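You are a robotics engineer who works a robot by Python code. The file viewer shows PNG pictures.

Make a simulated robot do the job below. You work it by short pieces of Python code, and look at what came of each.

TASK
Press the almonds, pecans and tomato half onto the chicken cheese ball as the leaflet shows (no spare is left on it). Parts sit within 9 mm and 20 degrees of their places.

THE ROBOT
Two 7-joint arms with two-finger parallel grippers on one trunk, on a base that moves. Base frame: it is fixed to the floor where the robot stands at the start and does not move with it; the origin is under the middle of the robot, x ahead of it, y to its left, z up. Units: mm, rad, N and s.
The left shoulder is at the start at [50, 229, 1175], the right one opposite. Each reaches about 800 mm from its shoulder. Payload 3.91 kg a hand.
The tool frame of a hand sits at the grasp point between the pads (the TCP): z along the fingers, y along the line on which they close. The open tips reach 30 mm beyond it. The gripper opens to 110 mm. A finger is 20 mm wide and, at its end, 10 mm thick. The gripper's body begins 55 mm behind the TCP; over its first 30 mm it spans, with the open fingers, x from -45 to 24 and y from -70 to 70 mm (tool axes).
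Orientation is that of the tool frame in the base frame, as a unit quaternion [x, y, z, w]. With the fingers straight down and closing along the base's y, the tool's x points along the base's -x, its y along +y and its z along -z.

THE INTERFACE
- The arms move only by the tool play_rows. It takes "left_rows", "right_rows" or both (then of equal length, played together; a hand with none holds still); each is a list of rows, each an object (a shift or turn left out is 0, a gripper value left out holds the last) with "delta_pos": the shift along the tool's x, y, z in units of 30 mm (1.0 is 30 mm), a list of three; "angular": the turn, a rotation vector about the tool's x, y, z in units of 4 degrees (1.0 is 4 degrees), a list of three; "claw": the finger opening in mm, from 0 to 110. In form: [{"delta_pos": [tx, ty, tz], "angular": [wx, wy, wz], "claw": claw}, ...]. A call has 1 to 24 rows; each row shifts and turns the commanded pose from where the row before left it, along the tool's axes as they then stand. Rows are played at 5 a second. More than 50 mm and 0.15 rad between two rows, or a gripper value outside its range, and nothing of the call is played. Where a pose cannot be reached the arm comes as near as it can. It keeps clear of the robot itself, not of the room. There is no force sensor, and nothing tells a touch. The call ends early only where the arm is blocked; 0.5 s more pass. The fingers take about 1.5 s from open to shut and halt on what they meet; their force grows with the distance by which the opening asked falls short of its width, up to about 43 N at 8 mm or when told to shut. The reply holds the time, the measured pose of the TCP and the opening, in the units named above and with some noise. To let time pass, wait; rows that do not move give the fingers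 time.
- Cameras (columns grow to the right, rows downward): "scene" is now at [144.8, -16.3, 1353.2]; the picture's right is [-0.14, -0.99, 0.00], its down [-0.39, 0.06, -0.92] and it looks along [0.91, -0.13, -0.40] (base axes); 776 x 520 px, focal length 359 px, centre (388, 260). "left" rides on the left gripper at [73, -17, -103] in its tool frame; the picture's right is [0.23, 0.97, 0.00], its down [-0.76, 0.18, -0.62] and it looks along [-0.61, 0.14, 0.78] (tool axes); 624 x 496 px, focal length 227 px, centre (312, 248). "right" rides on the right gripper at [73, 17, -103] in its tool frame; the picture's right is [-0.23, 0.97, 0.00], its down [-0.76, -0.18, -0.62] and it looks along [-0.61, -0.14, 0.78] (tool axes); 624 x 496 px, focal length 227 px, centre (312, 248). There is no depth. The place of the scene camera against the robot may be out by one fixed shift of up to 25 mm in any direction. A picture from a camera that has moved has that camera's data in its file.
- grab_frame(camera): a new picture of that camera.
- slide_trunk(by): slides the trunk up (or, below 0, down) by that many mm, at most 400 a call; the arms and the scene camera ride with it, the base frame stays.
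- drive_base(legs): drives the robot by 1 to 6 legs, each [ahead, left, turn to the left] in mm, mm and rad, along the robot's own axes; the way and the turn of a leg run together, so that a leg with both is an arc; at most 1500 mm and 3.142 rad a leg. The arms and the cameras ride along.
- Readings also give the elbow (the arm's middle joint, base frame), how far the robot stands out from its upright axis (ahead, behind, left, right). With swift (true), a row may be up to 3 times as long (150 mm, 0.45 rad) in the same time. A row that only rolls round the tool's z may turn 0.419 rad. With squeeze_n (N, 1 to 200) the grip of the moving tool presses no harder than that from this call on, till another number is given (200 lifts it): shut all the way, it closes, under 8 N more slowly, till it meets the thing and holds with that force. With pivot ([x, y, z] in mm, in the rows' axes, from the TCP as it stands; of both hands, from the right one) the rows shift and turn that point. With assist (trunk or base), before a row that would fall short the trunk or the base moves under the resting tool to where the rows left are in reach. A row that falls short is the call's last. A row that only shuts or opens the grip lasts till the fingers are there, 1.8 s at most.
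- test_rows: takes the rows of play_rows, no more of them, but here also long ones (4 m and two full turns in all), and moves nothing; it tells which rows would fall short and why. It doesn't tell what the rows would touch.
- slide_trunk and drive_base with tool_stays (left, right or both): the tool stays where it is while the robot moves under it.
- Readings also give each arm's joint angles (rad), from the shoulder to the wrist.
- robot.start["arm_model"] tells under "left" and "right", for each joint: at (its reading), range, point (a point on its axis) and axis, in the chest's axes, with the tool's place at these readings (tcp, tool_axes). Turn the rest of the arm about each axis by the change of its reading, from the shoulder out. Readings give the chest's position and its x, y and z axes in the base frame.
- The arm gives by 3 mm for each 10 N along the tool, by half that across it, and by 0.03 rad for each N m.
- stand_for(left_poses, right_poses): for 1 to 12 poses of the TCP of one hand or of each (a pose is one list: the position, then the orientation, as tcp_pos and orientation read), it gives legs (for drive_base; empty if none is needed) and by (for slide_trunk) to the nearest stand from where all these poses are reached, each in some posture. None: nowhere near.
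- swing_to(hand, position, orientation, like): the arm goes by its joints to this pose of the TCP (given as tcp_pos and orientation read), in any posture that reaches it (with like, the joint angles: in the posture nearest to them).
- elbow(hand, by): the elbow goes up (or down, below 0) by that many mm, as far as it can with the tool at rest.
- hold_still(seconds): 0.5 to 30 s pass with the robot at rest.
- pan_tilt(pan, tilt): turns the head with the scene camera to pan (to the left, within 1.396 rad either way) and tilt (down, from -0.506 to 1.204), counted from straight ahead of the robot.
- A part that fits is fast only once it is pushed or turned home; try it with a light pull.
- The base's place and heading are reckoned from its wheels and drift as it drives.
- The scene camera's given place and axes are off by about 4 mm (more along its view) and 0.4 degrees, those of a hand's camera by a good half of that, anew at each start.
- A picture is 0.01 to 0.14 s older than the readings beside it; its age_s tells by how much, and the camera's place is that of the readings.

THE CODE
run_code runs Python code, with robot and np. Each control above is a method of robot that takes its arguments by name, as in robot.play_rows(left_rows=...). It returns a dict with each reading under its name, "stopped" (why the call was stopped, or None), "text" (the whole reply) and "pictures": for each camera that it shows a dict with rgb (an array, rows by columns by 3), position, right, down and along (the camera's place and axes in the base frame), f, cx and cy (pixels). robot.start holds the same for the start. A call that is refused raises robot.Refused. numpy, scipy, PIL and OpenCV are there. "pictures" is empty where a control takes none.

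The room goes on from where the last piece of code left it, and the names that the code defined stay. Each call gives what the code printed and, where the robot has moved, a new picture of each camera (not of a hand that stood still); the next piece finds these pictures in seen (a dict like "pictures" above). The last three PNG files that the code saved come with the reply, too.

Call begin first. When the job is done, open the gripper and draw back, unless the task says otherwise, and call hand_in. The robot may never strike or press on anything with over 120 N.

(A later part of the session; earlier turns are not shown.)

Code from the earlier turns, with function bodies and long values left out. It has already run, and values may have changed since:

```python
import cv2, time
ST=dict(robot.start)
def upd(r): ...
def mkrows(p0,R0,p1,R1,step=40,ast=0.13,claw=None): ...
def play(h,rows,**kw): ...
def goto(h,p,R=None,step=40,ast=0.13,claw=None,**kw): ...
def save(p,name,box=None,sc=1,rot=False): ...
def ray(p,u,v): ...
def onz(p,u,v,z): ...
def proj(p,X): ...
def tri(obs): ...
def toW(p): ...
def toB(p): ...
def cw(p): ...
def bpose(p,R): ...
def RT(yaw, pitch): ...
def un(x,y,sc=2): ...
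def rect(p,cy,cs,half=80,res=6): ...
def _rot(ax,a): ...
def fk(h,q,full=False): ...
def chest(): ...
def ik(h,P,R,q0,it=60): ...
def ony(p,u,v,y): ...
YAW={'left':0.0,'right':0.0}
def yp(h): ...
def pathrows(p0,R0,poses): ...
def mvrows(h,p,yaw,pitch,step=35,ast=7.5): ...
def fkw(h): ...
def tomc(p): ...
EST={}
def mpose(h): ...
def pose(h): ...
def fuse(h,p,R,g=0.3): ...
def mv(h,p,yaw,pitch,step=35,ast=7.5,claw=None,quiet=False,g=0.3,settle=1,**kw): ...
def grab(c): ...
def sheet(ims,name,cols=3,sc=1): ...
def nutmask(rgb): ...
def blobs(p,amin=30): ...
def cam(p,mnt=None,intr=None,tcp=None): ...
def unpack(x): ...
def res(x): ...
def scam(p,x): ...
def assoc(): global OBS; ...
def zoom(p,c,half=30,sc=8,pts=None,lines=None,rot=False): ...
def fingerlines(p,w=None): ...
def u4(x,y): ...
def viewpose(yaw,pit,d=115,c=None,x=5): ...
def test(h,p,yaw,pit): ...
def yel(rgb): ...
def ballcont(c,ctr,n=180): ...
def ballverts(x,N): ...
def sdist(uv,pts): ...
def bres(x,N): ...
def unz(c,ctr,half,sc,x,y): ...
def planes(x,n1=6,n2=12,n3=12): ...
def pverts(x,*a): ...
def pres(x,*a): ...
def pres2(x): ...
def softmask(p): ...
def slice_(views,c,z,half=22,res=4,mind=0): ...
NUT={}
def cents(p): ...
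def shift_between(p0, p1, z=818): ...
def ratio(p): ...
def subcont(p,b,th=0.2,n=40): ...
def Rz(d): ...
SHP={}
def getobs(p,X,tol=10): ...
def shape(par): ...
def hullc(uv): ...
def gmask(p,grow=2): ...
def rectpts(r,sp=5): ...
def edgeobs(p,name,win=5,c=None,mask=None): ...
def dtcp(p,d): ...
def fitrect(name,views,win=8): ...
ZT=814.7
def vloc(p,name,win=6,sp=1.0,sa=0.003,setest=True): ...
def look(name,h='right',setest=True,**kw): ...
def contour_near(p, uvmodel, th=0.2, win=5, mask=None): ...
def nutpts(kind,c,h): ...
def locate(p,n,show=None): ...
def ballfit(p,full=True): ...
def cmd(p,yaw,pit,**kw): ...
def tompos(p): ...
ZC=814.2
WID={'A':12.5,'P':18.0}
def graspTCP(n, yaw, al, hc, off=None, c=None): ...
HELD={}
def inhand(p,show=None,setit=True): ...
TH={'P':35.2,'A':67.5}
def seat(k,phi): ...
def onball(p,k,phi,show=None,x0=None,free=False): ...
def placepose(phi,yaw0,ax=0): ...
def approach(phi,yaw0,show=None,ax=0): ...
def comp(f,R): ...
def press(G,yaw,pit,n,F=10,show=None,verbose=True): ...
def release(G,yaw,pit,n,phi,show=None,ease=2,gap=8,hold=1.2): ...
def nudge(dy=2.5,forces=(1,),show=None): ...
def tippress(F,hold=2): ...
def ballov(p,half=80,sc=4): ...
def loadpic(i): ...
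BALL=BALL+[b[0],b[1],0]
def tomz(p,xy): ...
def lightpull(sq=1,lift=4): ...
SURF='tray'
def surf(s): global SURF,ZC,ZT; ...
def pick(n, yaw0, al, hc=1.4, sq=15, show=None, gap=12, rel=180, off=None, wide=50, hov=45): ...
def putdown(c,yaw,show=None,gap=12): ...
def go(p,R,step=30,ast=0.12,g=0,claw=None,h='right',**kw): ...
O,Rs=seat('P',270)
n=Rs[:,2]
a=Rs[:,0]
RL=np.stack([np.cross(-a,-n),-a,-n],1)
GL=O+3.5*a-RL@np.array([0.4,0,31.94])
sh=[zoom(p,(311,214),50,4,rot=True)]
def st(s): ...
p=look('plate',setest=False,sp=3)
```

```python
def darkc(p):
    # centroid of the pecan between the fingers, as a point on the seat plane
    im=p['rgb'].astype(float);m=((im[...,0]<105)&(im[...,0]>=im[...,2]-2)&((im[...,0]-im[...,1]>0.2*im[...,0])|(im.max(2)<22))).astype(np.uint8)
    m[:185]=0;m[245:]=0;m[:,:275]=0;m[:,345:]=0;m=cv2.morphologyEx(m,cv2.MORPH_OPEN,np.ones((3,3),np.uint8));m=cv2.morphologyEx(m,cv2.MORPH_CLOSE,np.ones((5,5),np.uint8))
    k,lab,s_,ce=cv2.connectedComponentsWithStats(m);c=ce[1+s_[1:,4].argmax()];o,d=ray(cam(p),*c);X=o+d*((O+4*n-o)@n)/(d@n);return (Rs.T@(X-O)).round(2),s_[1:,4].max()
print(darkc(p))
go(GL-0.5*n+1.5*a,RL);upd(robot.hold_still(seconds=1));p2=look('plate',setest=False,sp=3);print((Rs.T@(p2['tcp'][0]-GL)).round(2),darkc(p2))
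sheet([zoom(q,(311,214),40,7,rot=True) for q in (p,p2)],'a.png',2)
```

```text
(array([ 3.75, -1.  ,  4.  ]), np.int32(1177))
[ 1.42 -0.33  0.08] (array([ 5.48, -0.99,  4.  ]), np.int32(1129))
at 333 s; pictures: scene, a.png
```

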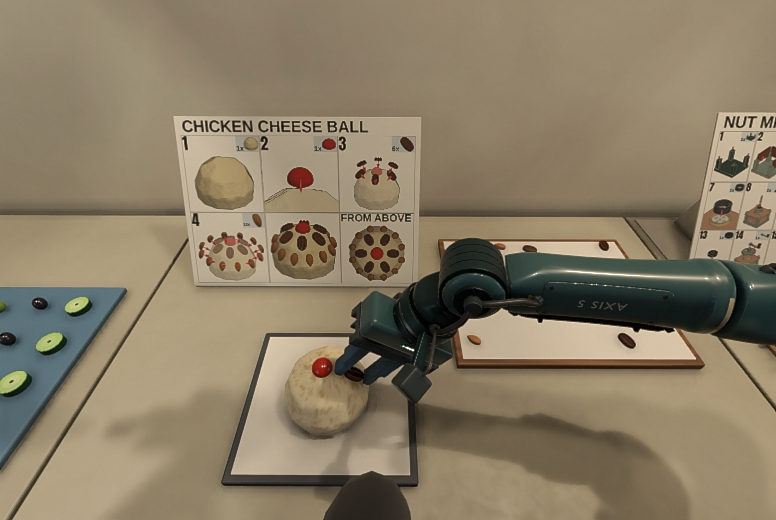

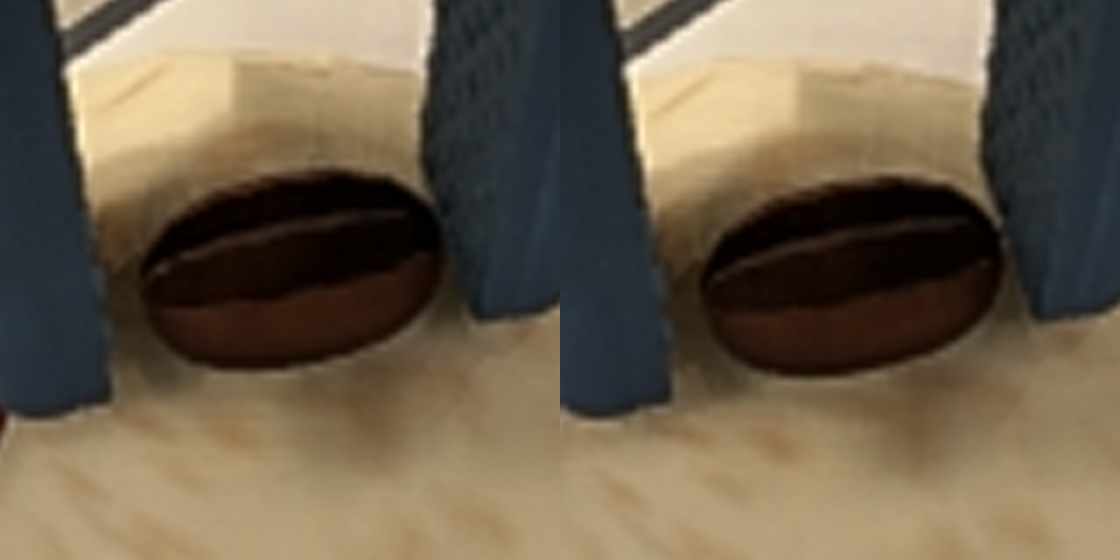

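```python
def trial(F,hold=1.5,ease=4,sq=15,ax=0,down=0.0,pre=0.6):
    base=GL+ax*a
    go(pose('right')[0]+n*(pre-(pose('right')[0]-GL)@n),RL);p=look('plate')
    play('right',[{'claw':0}],squeeze_n=sq);upd(robot.hold_still(seconds=0.5));p=look('plate');s0=(p['tcp'][0]-GL)@n;print('gripped at',s0.round(2),ST['right_opening'])
    go(p['tcp'][0]+3*n,RL);look('plate');go(base+(s0+2)*n,RL);p=look('plate');log=[]
    fs=list(np.arange(0,F-1,4))+[F]
    for f in fs:
        go(base+(s0-0.3*f)*n+0.15*f*down*a,RL);p=look('plate',setest=False,sp=6,win=10);log.append('%.0f:%s'%(f,(Rs.T@(p['tcp'][0]-GL)).round(1)))
    upd(robot.hold_still(seconds=hold));p=look('plate',setest=False,sp=6,win=10);print(' '.join(log),'| end',(Rs.T@(p['tcp'][0]-GL)).round(2),'ball',ballfit(p,False)[0][:2].round(1));c0=darkc(p)[0]
    if ease<F: go(base+(s0-0.3*ease)*n+0.15*ease*down*a,RL)
    play('right',[{'claw':ST['right_opening']+4.5}]);upd(robot.hold_still(seconds=1));p=look('plate',sp=3);c1=darkc(p)[0]
    print('F',F,'hand after',(Rs.T@(p['tcp'][0]-GL)).round(2),'pecan slid',(c1-c0)[:2].round(2),'open',ST['right_opening'],'ball',ballfit(p,False)[0][:2].round(1));return p,(c1-c0)[0]
sh=[]
for F in (9,13,17):
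    p,sl=trial(F,down=0.2);sh.append(zoom(p,(311,214),40,6,rot=True))
    if abs(sl)<0.8: break
sheet(sh,'a.png',3)
```

```text
gripped at 0.69 27.5
0:[-0.9  0.8  0.9] 4:[-0.9  1.   0.7] 9:[-1.   1.   0.8] | end [-1.09  1.    0.74] ball [0.4 0.4]
F 9 hand after [-1.27 -0.03 -0.66] pecan slid [-0.47 -0.14] open 31.3 ball [0.5 0.5]
at 341 s; pictures: scene, a.png
```

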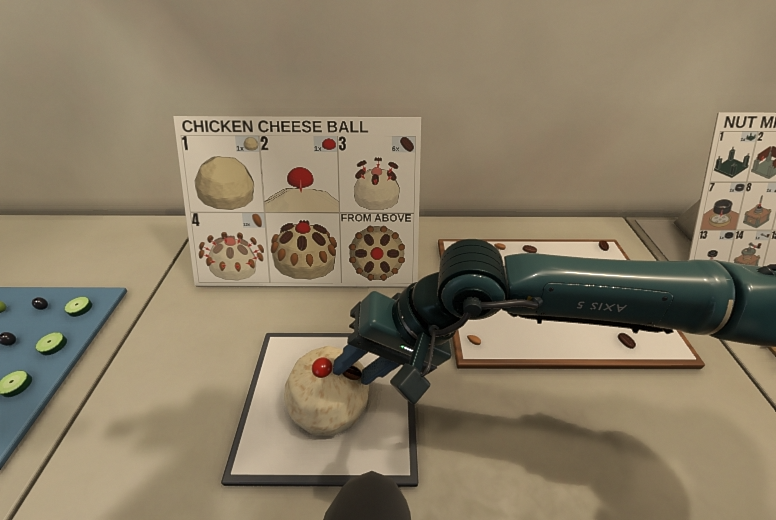

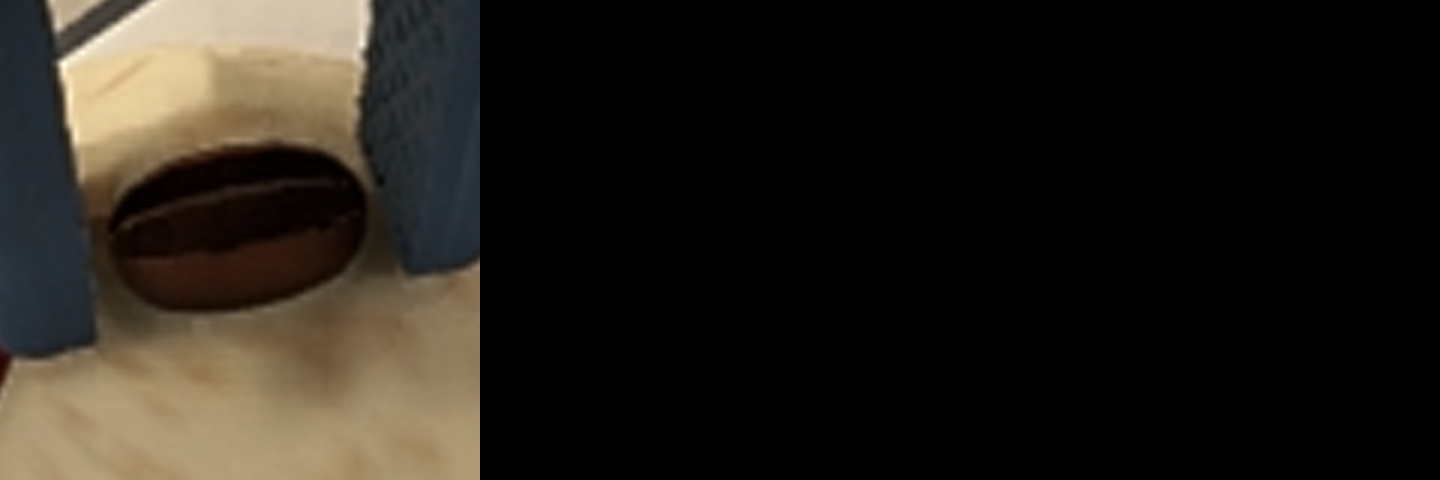

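```python
c0=darkc(p)[0];print(c0,(Rs.T@(p['tcp'][0]-GL)).round(2))
play('right',[{'claw':0}],squeeze_n=1);upd(robot.hold_still(seconds=1));p=look('plate');print(ST['right_opening'],darkc(p),ballfit(p,False)[0].round(1))
P1=p['tcp'][0].copy();sh=[zoom(p,(311,214),40,5,rot=True)]
for k in (1,2,3,4):
    go(P1+k*n,RL);p=look('plate',setest=False,sp=3);print(k,(Rs.T@(p['tcp'][0]-P1)).round(2),ST['right_opening'],darkc(p),ballfit(p,False)[0].round(1));sh.append(zoom(p,(311,214),40,5,rot=True))
    if k==3: break
sheet(sh,'a.png',4)
```

```text
[1.92 0.47 4.  ] [-1.27 -0.03 -0.66]
28.6 (array([2.43, 0.23, 4.  ]), np.int32(1006)) [0.5 0.4 0. ]
1 [ 1.19 -0.14  0.56] 28.6 (array([3.85, 0.68, 4.  ]), np.int32(981)) [0.3 0.1 0. ]
2 [ 0.64 -0.42  1.3 ] 28.6 (array([3.29, 0.74, 4.  ]), np.int32(994)) [ 0.2 -0.   0. ]
3 [ 0.88 -0.29  2.89] 28.6 (array([3.77, 1.74, 4.  ]), np.int32(989)) [ 0.4  0.3 -0. ]
at 344 s; pictures: scene, right, a.png
```

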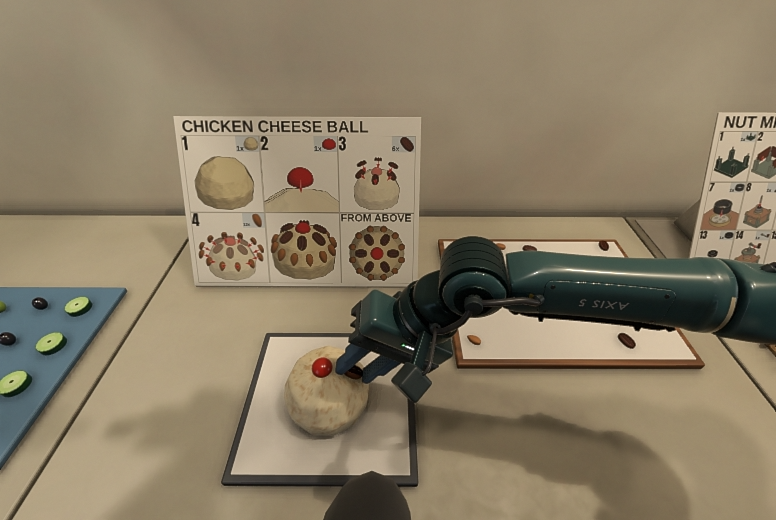

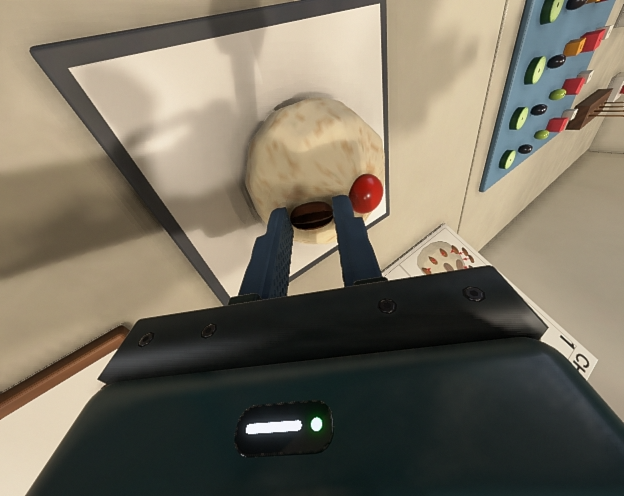

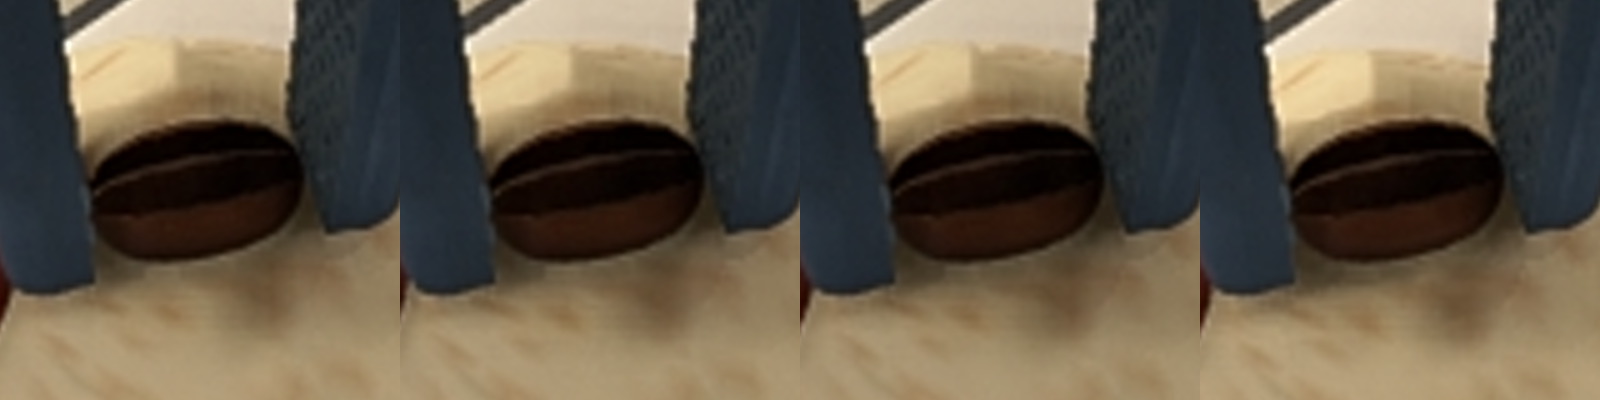

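```python
def trial2(F,hold=5,ease=None,sq=12,ax=-1,down=0.0,regrip=True,s0=None):
    global GL,O,BALL
    if regrip:
        go(pose('right')[0]+n*(0.6-(pose('right')[0]-GL)@n),RL);p=look('plate')
        play('right',[{'claw':0}],squeeze_n=sq);upd(robot.hold_still(seconds=0.5));p=look('plate');s0=(p['tcp'][0]-GL)@n
        go(p['tcp'][0]+3*n,RL);look('plate')
    base=GL+ax*a
    go(base+(s0+2.5)*n,RL);p=look('plate');b0=ballfit(p,False)[0];w=ST['right_opening']
    def at(f): return (base+(s0-0.3*f)*n+0.15*f*down*a,RL)
    poses=[(base+(s0+1)*n,RL),at(0),at(F/2),at(F)]+[at(F)]*hold+([at(ease)]*3 if ease is not None else [])
    rows=pathrows(*pose('right'),poses)+[{'claw':w+4.5},{'delta_pos':[0,0,0]},{'delta_pos':[0,0,0]}]
    play('right',rows,squeeze_n=sq);EST['right']=poses[-1];upd(robot.hold_still(seconds=0.8));p=look('plate',sp=3)
    rel=darkc(p)[0]-Rs.T@(p['tcp'][0]-GL)
    print('F',F,'ease',ease,'s0',round(s0,2),'hand after',(Rs.T@(p['tcp'][0]-base)).round(2),'-> N',round((s0-(p['tcp'][0]-GL)@n)/0.3,1),'pecan rel. hand',rel[0].round(2),'open',w,ST['right_opening'],'ball moved',(ballfit(p,False)[0]-b0)[:2].round(1));return p,rel[0]
play('right',[{'claw':0}],squeeze_n=12);p=look('plate');print((darkc(p)[0]-Rs.T@(p['tcp'][0]-GL)))
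sh=[]
p,r_=trial2(4,regrip=False,s0=-0.5);sh.append(zoom(p,(311,214),40,5,rot=True))
for F in (6,8):
    p,r_=trial2(F);sh.append(zoom(p,(311,214),40,5,rot=True))
sheet(sh,'a.png',3,1.3)
```

```text
[4.239 2.074 1.749]
F 4 ease None s0 -0.5 hand after [-0.22  1.03 -1.57] -> N 3.6 pecan rel. hand 2.33 open 27.9 32.9 ball moved [0.3 0.3]
F 6 ease None s0 0.86 hand after [ 0.84 -0.03 -0.81] -> N 5.6 pecan rel. hand 3.21 open 28.0 32.7 ball moved [0.4 0.3]
F 8 ease None s0 0.95 hand after [-0.44 -0.5  -1.45] -> N 8.0 pecan rel. hand 3.19 open 28.0 32.7 ball moved [-0.1 -0. ]
at 361 s; pictures: scene, right, a.png
```

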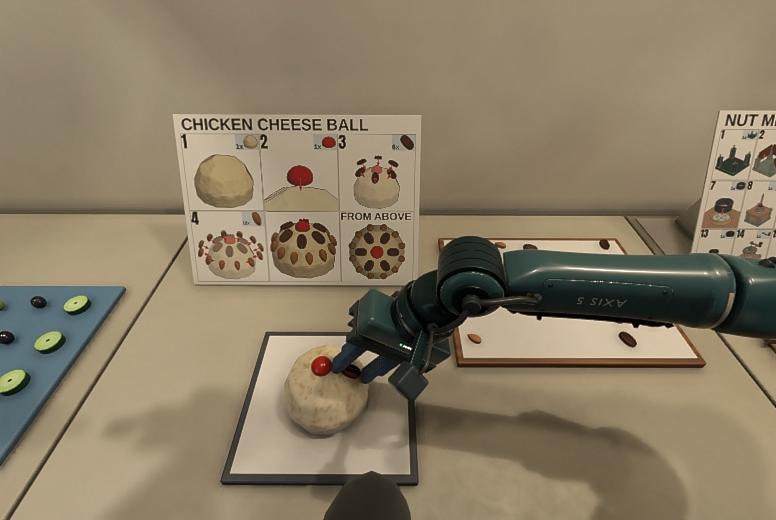

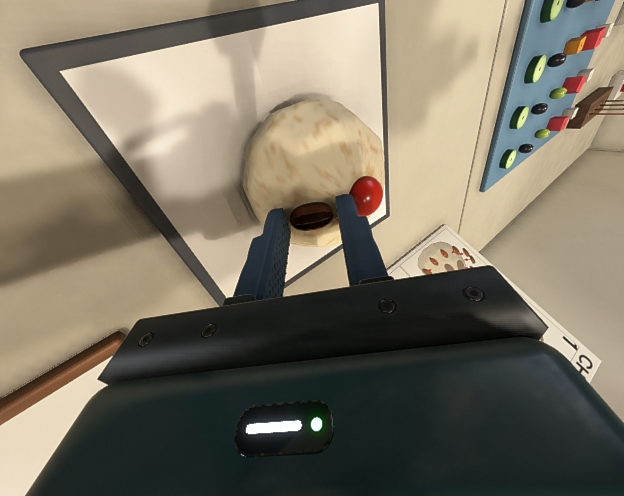

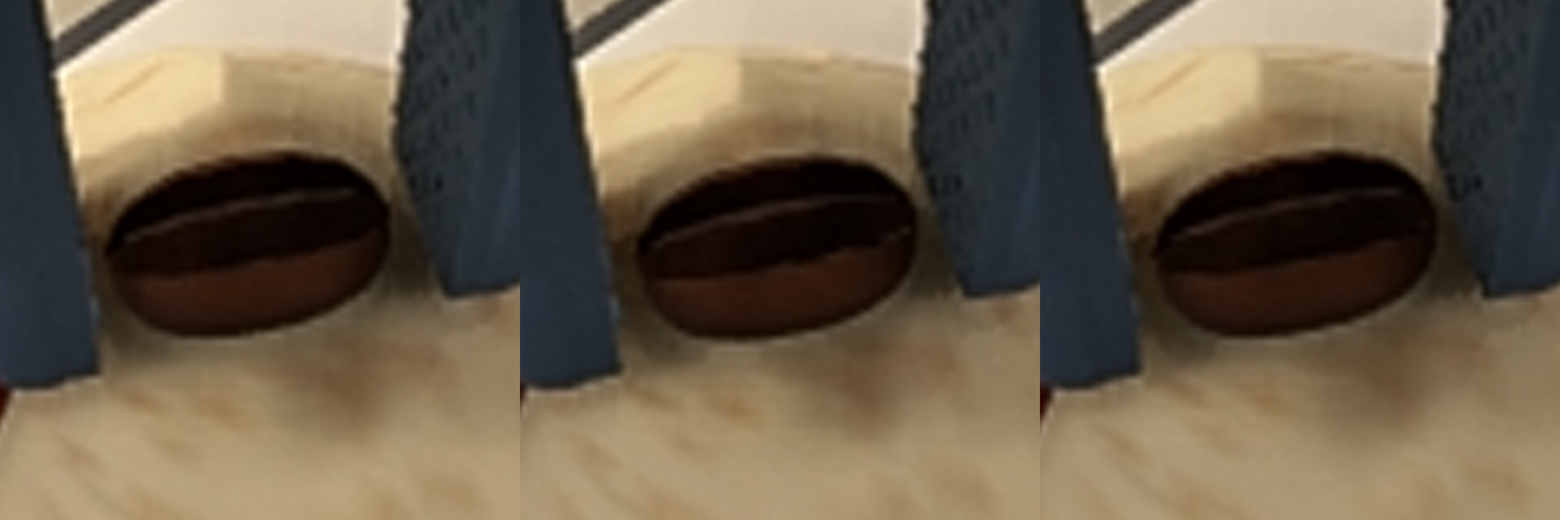

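```python
def slide_px(pa,pb):
    f=lambda p:cv2.resize(cv2.GaussianBlur(np.minimum(p['rgb'][...,1],110).astype(np.float32),(0,0),0.8)[190:240,280:345],None,fx=4,fy=4,interpolation=cv2.INTER_CUBIC)
    A=f(pa)[24:176,64:184];r=cv2.matchTemplate(f(pb),A,cv2.TM_CCOEFF_NORMED);_,mx,_,l=cv2.minMaxLoc(r);return np.array([l[0]-64,l[1]-24])/4,round(mx,2)
def trial3(F,hold=5,jolt=0,after=0,sq=12,ax=-1):
    go(pose('right')[0]+n*(0.6-(pose('right')[0]-GL)@n),RL);p=look('plate')
    play('right',[{'claw':0}],squeeze_n=sq);upd(robot.hold_still(seconds=0.5));p=look('plate');s0=(p['tcp'][0]-GL)@n
    go(p['tcp'][0]+3*n,RL);look('plate');base=GL+ax*a
    go(base+(s0+2.5)*n,RL);pa=look('plate');b0=ballfit(pa,False)[0];w=ST['right_opening']
    def at(f,j=0): return (base+(s0-0.3*f)*n+j*Rs[:,1],RL)
    poses=[(base+(s0+1)*n,RL),at(0),at(F/2),at(F)]+[at(F)]*hold
    if jolt: poses+=[at(F,jolt)]*3+[at(F+after,jolt)]*4
    rows=pathrows(*pose('right'),poses)+[{'claw':w+4.5},{'delta_pos':[0,0,0]},{'delta_pos':[0,0,0]}]
    play('right',rows,squeeze_n=sq);EST['right']=poses[-1];upd(robot.hold_still(seconds=0.8));p=look('plate',sp=3)
    print('F',F,'jolt',jolt,'s0',round(s0,2),'hand after',(Rs.T@(p['tcp'][0]-base)).round(2),'-> N',round((s0-(p['tcp'][0]-GL)@n)/0.3,1),'shift px',slide_px(pa,p),'open',w,ST['right_opening'],'ball moved',(ballfit(p,False)[0]-b0)[:2].round(1));sh.append(zoom(p,(311,214),40,5,rot=True));return p
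sh=[]
p=trial3(2);p=trial3(1);p=trial3(6,jolt=1.2);p=trial3(4,hold=1)
sheet(sh,'a.png',4,1.2);print(ballfit(p,False))
```

```text
F 2 jolt 0 s0 0.09 hand after [-0.05 -0.66 -1.41] -> N 5.0 shift px (array([0.  , 1.25]), 0.99) open 27.8 32.5 ball moved [-0.1 -0.3]
F 1 jolt 0 s0 1.11 hand after [-0.14 -0.35  1.03] -> N 0.2 shift px (array([-2.25,  0.5 ]), 0.99) open 27.8 32.6 ball moved [-0.2 -0.3]
F 6 jolt 1.2 s0 -0.57 hand after [-0.06  1.33 -1.77] -> N 4.0 shift px (array([0.5 , 0.25]), 0.98) open 27.8 32.0 ball moved [-0.1  0.2]
F 4 jolt 0 s0 0.4 hand after [ 0.8   0.26 -0.58] -> N 3.2 shift px (array([0.75, 0.75]), 0.99) open 28.1 33.0 ball moved [ 0.  -0.2]
(array([0.164, 0.179, 0.   ]), 69)
at 387 s; pictures: scene, a.png
```

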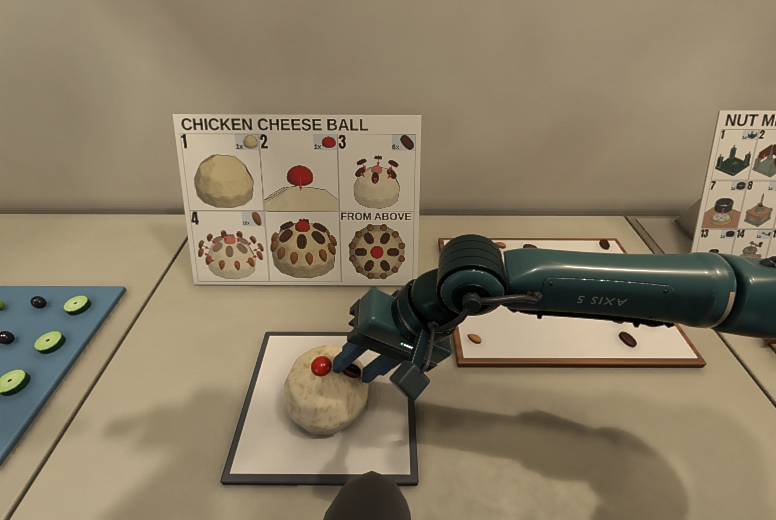

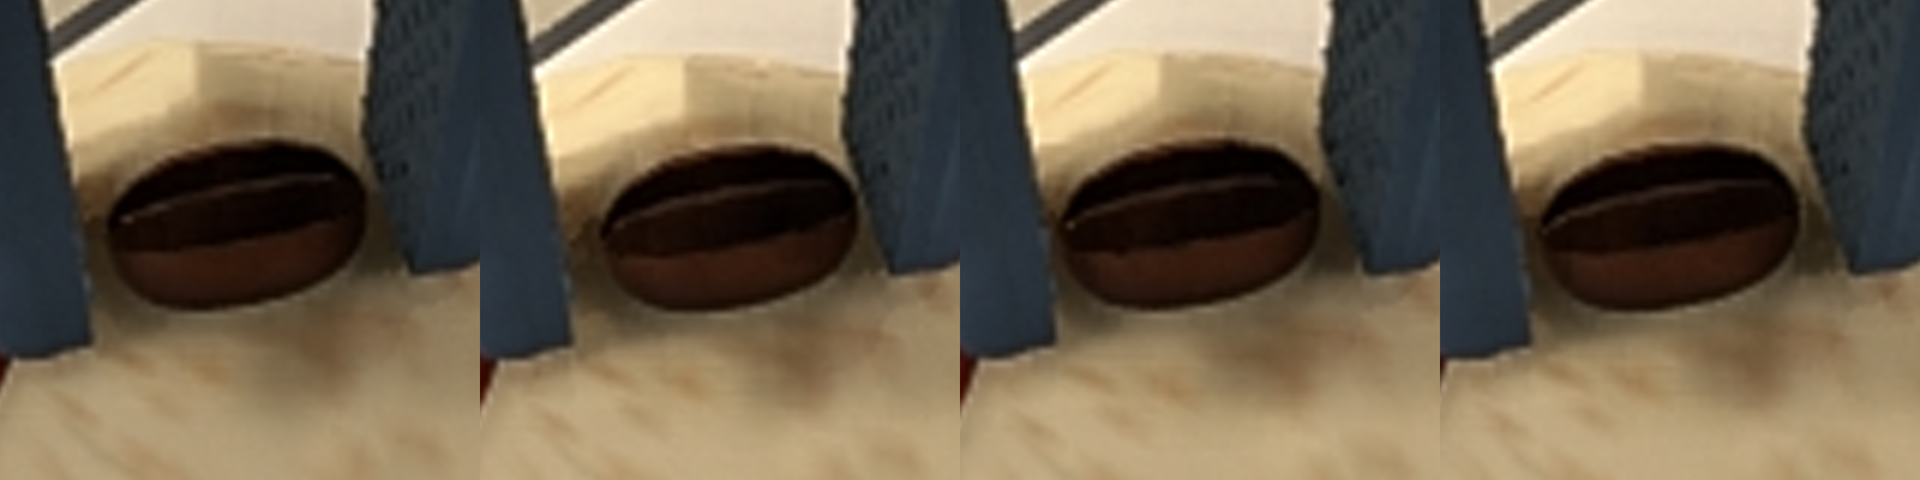

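```python
go(pose('right')[0]+n*(0.6-(pose('right')[0]-GL)@n),RL);p=look('plate')
play('right',[{'claw':0}],squeeze_n=10);upd(robot.hold_still(seconds=0.5));p=look('plate');s0=(p['tcp'][0]-GL)@n
HELD['t']=np.array([0.4,0,31.94+s0-0.66]);print(s0)
go(p['tcp'][0]+6*n,RL,step=3);go(p['tcp'][0]+45*n,RL,step=15,g=0.3);p=look('plate');print('ball',ballfit(p,False),'tom',tompos(p)-BALL[:2])
go([570,-60,960],RT(0,0),g=0.3);YAW['right']=0;sh=[]
putdown([620,-170],-60,sh)
mv('right',[560,-40,970],0,0,quiet=True);mv('right',[520,118,965],0,0,quiet=True,claw=60);p=look('plate');b,_=ballfit(p,False);BALL=BALL+[b[0],b[1],0];t0=tompos(p);print('ball',BALL,'tom',t0-BALL[:2])
mv('right',[t0[0],t0[1],945],0,0,quiet=True);play('right',[{'claw':0}],squeeze_n=20);look('plate');cmd([t0[0],t0[1],934],0,0,step=6);p=look('plate')
zs=[932,930.7,929.5,928]+[928]*8+[929,930,931,933,938,946]
play('right',pathrows(*pose('right'),[(np.array([t0[0],t0[1],z]),RT(0,0)) for z in zs]));EST['right']=(np.array([t0[0],t0[1],946]),RT(0,0))
mv('right',[520,118,965],0,0,quiet=True,claw=60);play('right',[{'claw':60}]);p=look('plate');print('tom',tompos(p)-BALL[:2],ballfit(p,False))
```

```text
0.9417104928747493
ball (array([ 0.307,  0.24 , -0.001]), 56) tom [0.545 0.864]
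  set down err [ 0.  -0.2 -0.2]
  P3 at [ 620.7 -171.5  209.9] changed [ 0.7 -1.5] -0.1 pts 48 rms 0.22 | hand corr [-0.1  0.4  0.3] 75
ball [519.878 117.839 832.5  ] tom [0.149 0.207]
tom [ 0.136 -0.011] (array([ 0.002, -0.022, -0.   ]), 99)
at 415 s; pictures: scene, right
```

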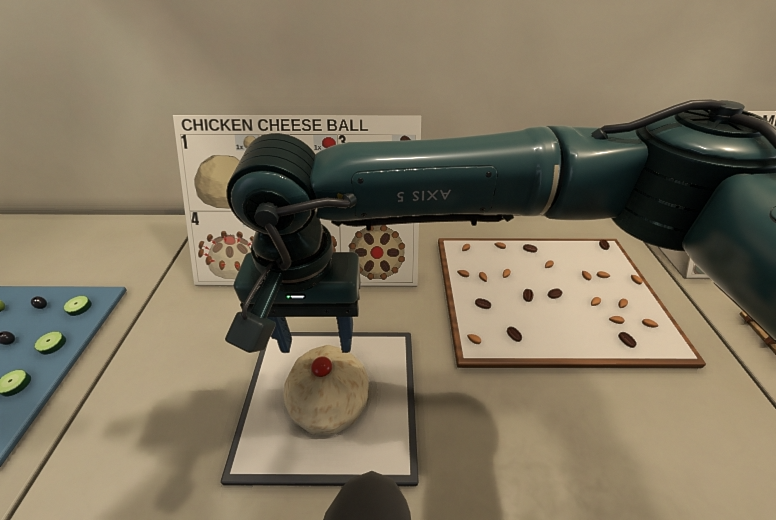

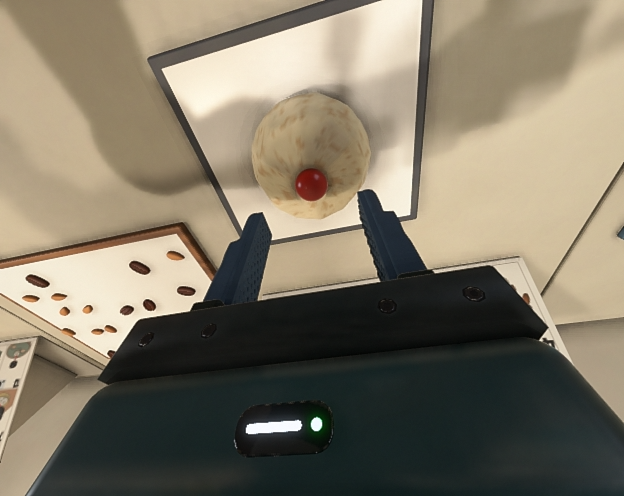

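```python
mv('right',[600,-60,960],-20,0,quiet=True);sh=[]
p=pick('P0',-23,0,hc=2.2,sq=12,show=sh,rel=270,wide=60);print(HELD['t'])
O,Rs=seat('P',330);n=Rs[:,2];a=Rs[:,0];RL=np.stack([np.cross(a,-n),a,-n],1)
tz=HELD['t'][2];GL=O+3.0*a-RL@np.array([HELD['t'][0],0,tz])
mv('right',[620,-20,980],-120,0,quiet=True);go(GL+45*n,RL,g=0.3);p=look('plate');print(ballfit(p,False),ST['right_joint angles'])
go(GL+12*n,RL,step=10);look('plate');go(GL+3*n,RL,step=5);pa=look('plate');s0=0.6;w=ST['right_opening'];F=6
def at(f): return (GL+(s0-0.3*f)*n,RL)
poses=[(GL+(s0+1)*n,RL),at(0),at(F/2),at(F)]+[at(F)]*5
play('right',pathrows(*pose('right'),poses)+[{'claw':w+4.5},{'delta_pos':[0,0,0]},{'delta_pos':[0,0,0]}]);EST['right']=poses[-1];upd(robot.hold_still(seconds=0.8));p=look('plate',sp=3)
print('hand after',(Rs.T@(p['tcp'][0]-GL)).round(2),'shift px',slide_px(pa,p),w,ST['right_opening'],ballfit(p,False))
sheet([zoom(q,(311,214),40,7,rot=True) for q in (pa,p)],'a.png',2)
```

```text
P0 at [ 684.5 -133.5   66.4] changed [ 0.5 -0.9] -2.7 pts 48 rms 0.19 | hand corr [-0.1 -0.7  1.2] 90
  P0 at [ 684.7 -133.6   66. ] changed [ 0.3 -0.2] -0.4 pts 48 rms 0.25 | hand corr [ 0.6  0.7 -0.1] 76
  at grasp err [-0.51  0.04  0.26] tries 1 q [ 1.35  0.52 -1.67  1.3  -1.7   1.32 -1.92]
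  gripped: open 27.6 corner height 2.53
  in hand: shift [ 0.2 -0.5  1.2] turn [ 4.2 -4.9 -3.1] pts 38 open 27.6
  in hand: shift [ 0.1  0.2 -0. ] turn [-1.4  5.3  3.6] pts 40 open 27.6
[-0.118 -0.271 32.035]
(array([-0.943,  0.238, -0.001]), 60) [1.312, 0.14, -1.414, 1.134, -1.239, 1.606, -0.061]
hand after [ 0.09 -0.19 -0.47] shift px (array([-0.25,  0.25]), 0.99) 27.6 31.9 (array([-0.851,  0.254,  0.001]), 58)
at 436 s; pictures: scene, right, a.png
```

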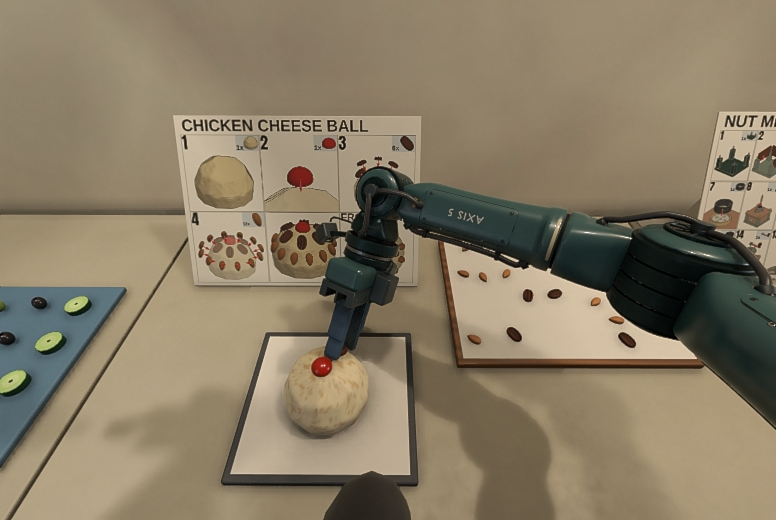

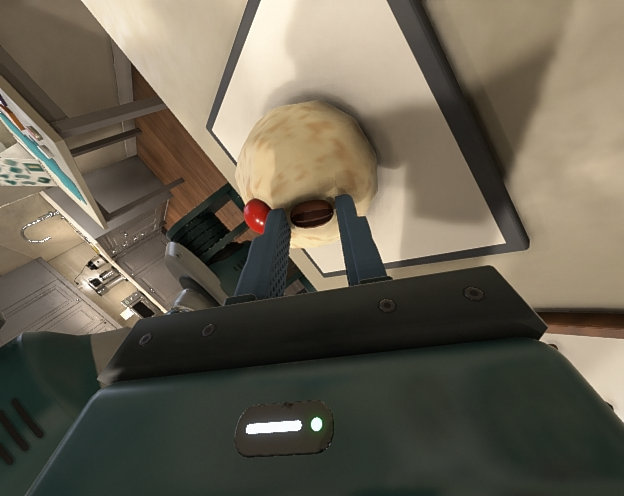

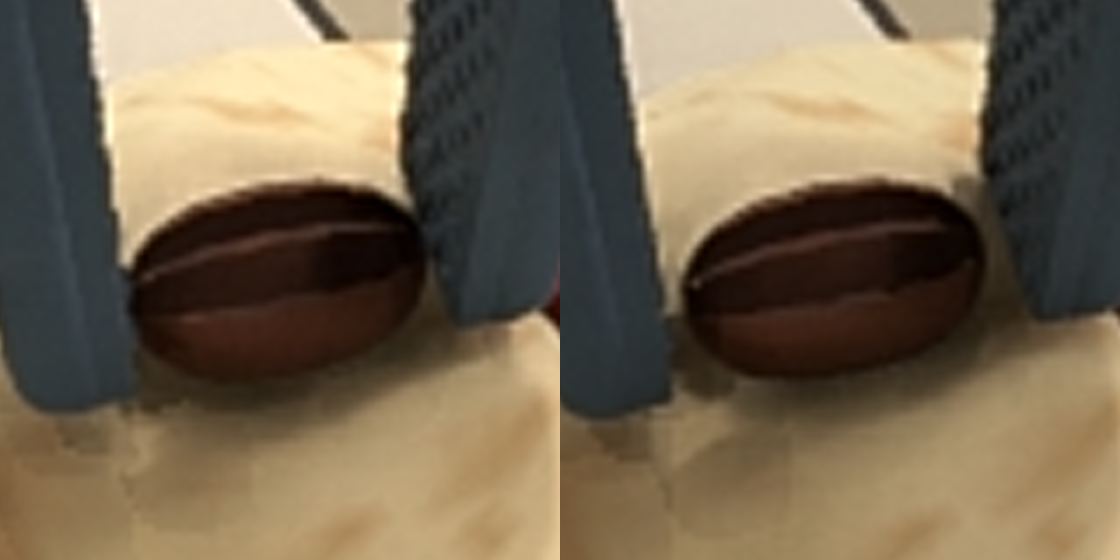

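```python
go(GL+12*n,RL,step=3);go(GL+45*n,RL,step=12,g=0.3);play('right',[{'claw':70}]);p=look('plate');sh=[]
PLACED={('P',330):('P0',onball(p,'P',330,sh,x0=[3,0,0]))};print(tompos(p)-BALL[:2],ballfit(p,False))
mv('right',[620,-20,980],-120,0,quiet=True)
mv('right',[630,-170,930],-150,-10,quiet=True)
p=pick('P3',-150,15,show=sh,hc=1.7,sq=12);sheet(sh,'a.png',4)
```

```text
seat P 330 offset (down, side, deg) [ 3.  -0.   2.3] pts 48 rms 0.23
[-1.242  0.493] (array([-1.138,  0.148, -0.   ]), 88)
Traceback (most recent call last):
  File "code65", line 4, in <module>
    mv('right',[620,-20,980],-120,0,quiet=True)
    ~~^^^^^^^^^^^^^^^^^^^^^^^^^^^^^^^^^^^^^^^^^
  File "code18", line 13, in mv
    r=play(h,rows,**kw); YAW[h]=yaw
  File "code2", line 26, in play
    r=upd(robot.play_rows(**{h+'_rows':rows[i:i+24]},**kw))
          ~~~~~~~~~~~~~~~^^^^^^^^^^^^^^^^^^^^^^^^^^^^^^^^^
Refused: row 1 steps farther than a row can; nothing moved
at 440 s; pictures: scene, right
```

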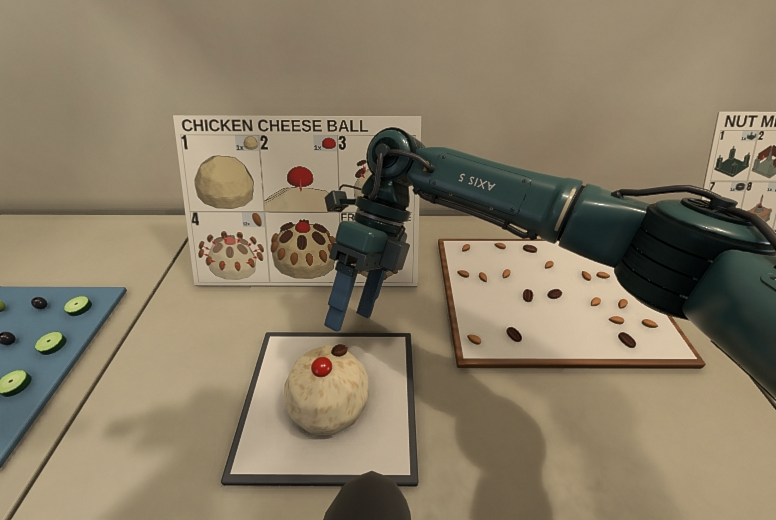

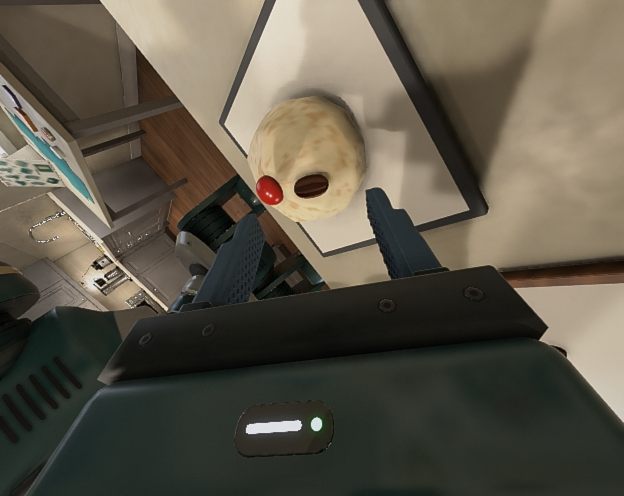

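```python
go([620,-20,980],RT(-120,0),g=0.3);YAW['right']=-120;sh=[]
mv('right',[630,-170,930],-150,-10,quiet=True)
p=pick('P3',-150,15,show=sh,hc=1.7,sq=12)
def pressrel(G,yaw,pit,n,phi,F=5.5,s0=0.6,gap=7,hold=5,show=None,fdir=None,extra=None):
    R=RT(yaw,pit);k=HELD['n'][0];d=comp(-n if fdir is None else fdir,R);w=ST['right_opening'];C=G+s0*n
    u=n-R[:,2];u/=np.linalg.norm(u);E=C+F*d+(0 if extra is None else extra)
    poses=[(C+1.8*n,R),(C+0.6*n,R),(C+(E-C)*0.4,R),(E,R)]+[(E,R)]*hold
    rows=pathrows(*pose('right'),poses)+[{'claw':w+gap},{'delta_pos':[0,0,0]},{'delta_pos':[0,0,0]}]
    back=[(E+s*u,R) for s in (2,5,9,14,20)]
    rows+=pathrows(E,R,back)+[{'delta_pos':[0,0,0]}]
    play('right',rows);EST['right']=back[-1];p=look('plate',sp=2);print('  call error (n)',((p['tcp'][0]-back[-1][0])@n).round(2))
    mv('right',G+30*n-25*R[:,2],yaw,pit,step=15,quiet=True);play('right',[{'claw':70}]);p=look('plate')
    x=onball(p,k,phi,show);print('  ball',ballfit(p,False)[0][:2].round(1));PLACED[(k,phi)]=(HELD['n'],x);return p,x
mv('right',[590,-80,965],-200,0,quiet=True);mv('right',[520,40,975],-270,15,quiet=True);print(ST['right_joint angles'])
PP=approach(270,-270,sh)
sheet(sh,'a.png',4)
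```

```text
P3 at [ 620.  -171.3  208.7] changed [-0.7  0.2] -1.2 pts 48 rms 0.2 | hand corr [ 0.2  0.1 -0.1] 52
  P3 at [ 620.  -171.5  208.7] changed [-0.  -0.2] 0.0 pts 48 rms 0.21 | hand corr [ 0.  -0.   0.1] 40
  at grasp err [ 0.48 -0.6  -0.04] tries 1 q [ 1.25  0.91 -1.63  1.82 -1.97  1.09  0.5 ]
  gripped: open 16.9 corner height 1.19
  in hand: shift [ 0.1  0.4 -0. ] turn [-1.   6.2 -0.7] pts 33 open 16.9
  in hand: shift [ 0.4 -0.2 -0.1] turn [-0.3  5.6 -0.6] pts 34 open 16.9
[0.899, 0.246, -0.908, 1.974, -2.039, 1.92, 2.936]
  ball [ 0.3  1.  -0.1] 78 q [ 0.82  0.28 -0.9   1.99 -2.07  1.81  2.88]
  4 mm off, err [-0.4 -0.3  0.7] 146
at 460 s; pictures: scene, right, a.png
```

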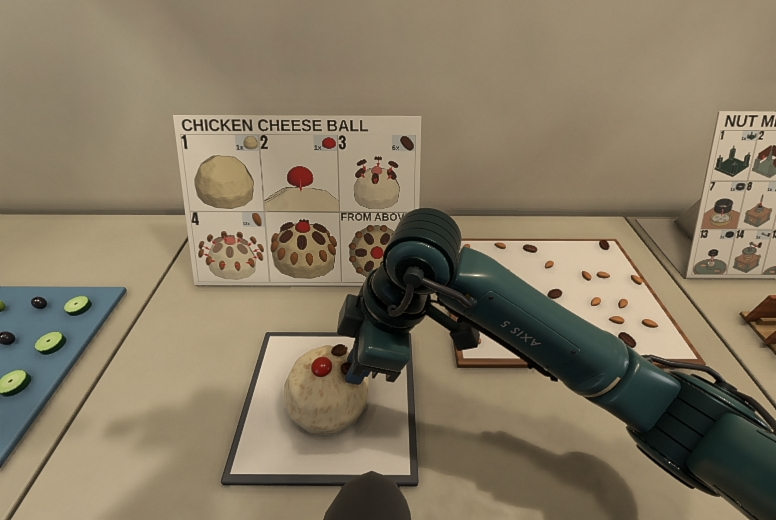

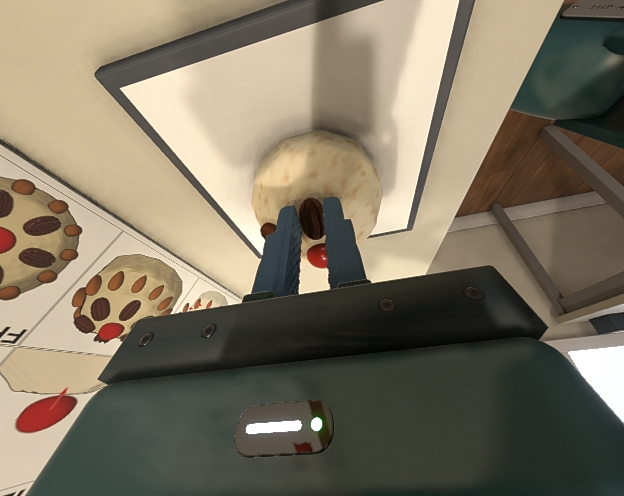

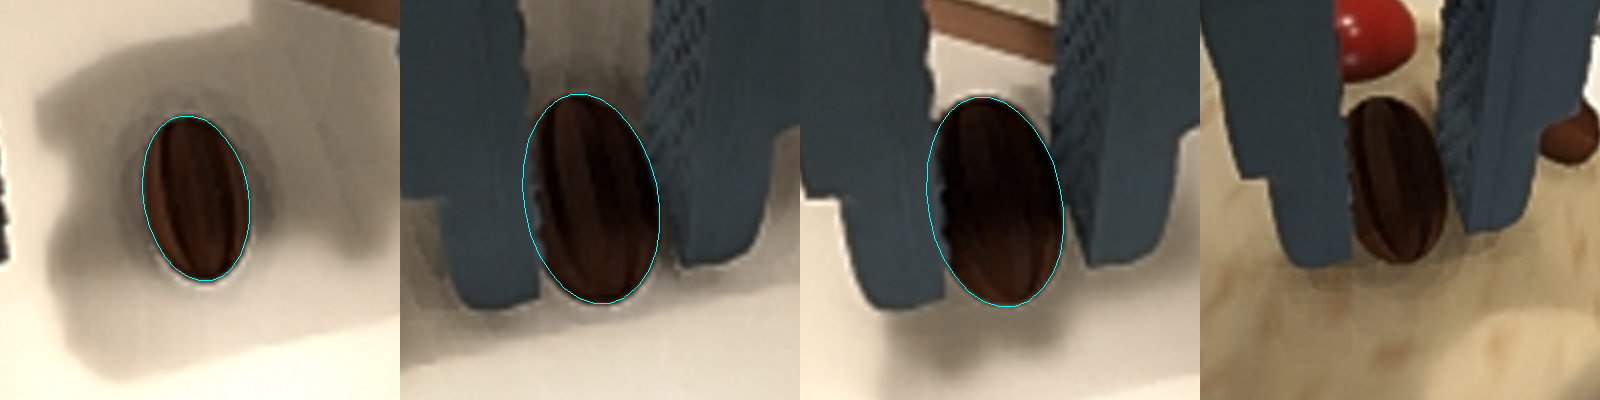

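```python
sh=[];p,x=pressrel(*PP,270,F=6,show=sh);print(toW(ST['right_elbow']))
if sh: sheet(sh,'a.png',1,1.5)
```

```text
call error (n) 0.31
  seat P 270 offset (down, side, deg) [-1.   1.4 -1.1] pts 48 rms 0.23
  ball [0.4 1.1]
[ 425.027 -263.601  976.9  ]
at 466 s; pictures: scene, right, a.png
```

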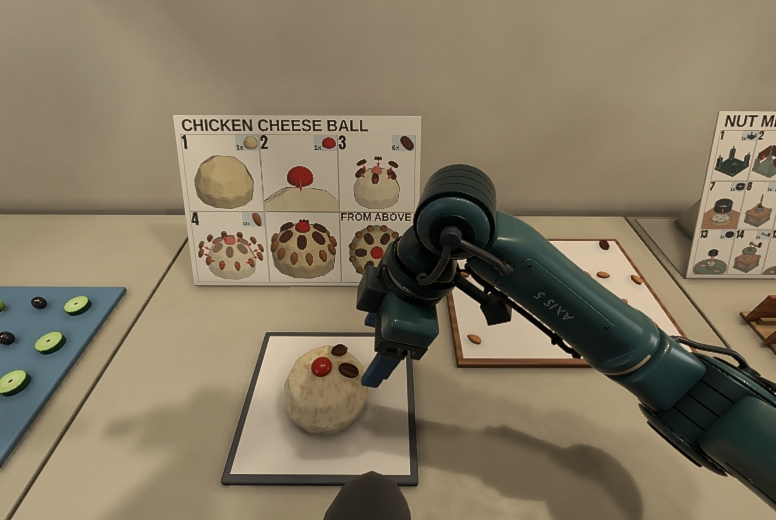

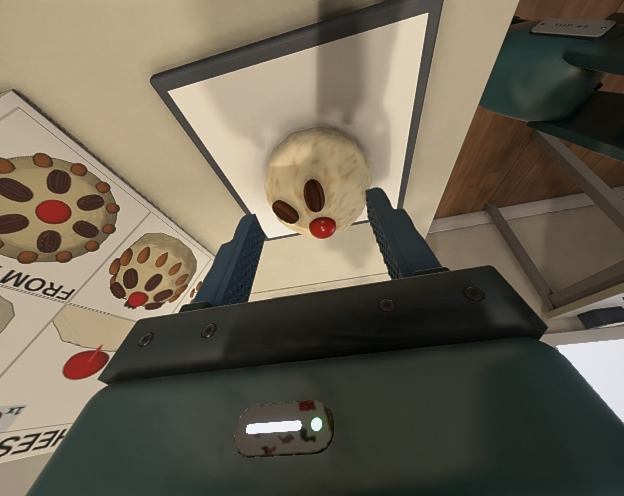

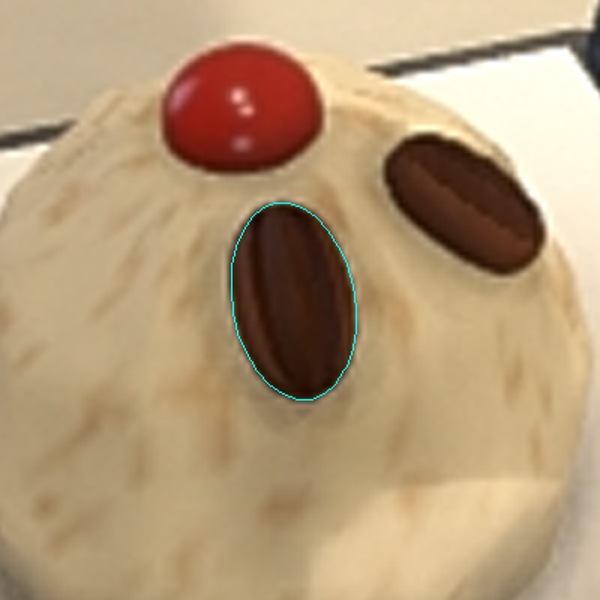

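```python
def totray(yaw,pit=0):
    y0=YAW['right'];p=pose('right')[0]
    mv('right',[p[0],p[1],max(p[2],965)],y0,min(yp('right')[1],15),quiet=True)
    ym=np.clip((y0+yaw)/2,-230,0);mv('right',[590,-90,965],ym,0,quiet=True)
def toball(yaw,phi,pit=10):
    y0=YAW['right'];ym=np.clip((y0+yaw)/2,-230,0);mv('right',[590,-90,965],ym,0,quiet=True)
    f=np.radians(phi);mv('right',[BALL[0]+30*np.cos(f),BALL[1]+30*np.sin(f),975],yaw,pit,quiet=True);print('  elbow',toW(ST['right_elbow']).round(0),'q',np.round(ST['right_joint angles'],2))
def dopecan(n,yawp,al,phi,yawb,hc=1.6):
    sh=[];totray(yawp);p=pick(n,yawp,al,show=sh,hc=hc,sq=12);print('  elbow',toW(ST['right_elbow']).round(0))
    toball(yawb,phi,min(10,TH['P']-al));PP=approach(phi,yawb,sh);p,x=pressrel(*PP,phi,F=6,show=sh);return sh,x
sh,x=dopecan('P1',-198,30,30,-150);sheet(sh,'a.png',5)
```

```text
P1 at [ 703.7 -217.2  -16.1] changed [0.  0.3] 0.7 pts 48 rms 0.16 | hand corr [-0.  -0.1 -0.6] 75
  P1 at [ 703.9 -217.2  -17.7] changed [0.2 0. ] -1.5 pts 48 rms 0.22 | hand corr [-0.2  0.3  0.6] 54
  at grasp err [-0.29  0.18 -0.01] tries 1 q [ 1.15  0.8  -1.52  1.67 -2.41  1.2   1.35]
  gripped: open 16.7 corner height 1.64
  in hand: shift [-0.4  0.2  0.1] turn [-0.5 -1.  -0.2] pts 28 open 16.7
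  in hand: shift [0.2 0.2 0. ] turn [-0.2 -1.9 -1.5] pts 27 open 16.7
  elbow [ 404. -405. 1100.]
  elbow [ 505. -149. 1135.] q [ 1.44 -0.06 -1.45  1.4  -1.65  1.72  0.93]
  ball [-0.4 -0.1 -0.2] 62 q [ 1.44 -0.13 -1.48  1.21 -1.67  1.69  0.82]
  4 mm off, err [ 0.1 -0.3  0.1] 146
  call error (n) 0.73
  seat P 30 offset (down, side, deg) [ 0.  -0.3  0.7] pts 48 rms 0.23
  ball [-0.2 -0.2]
at 491 s; pictures: scene, right, a.png
```

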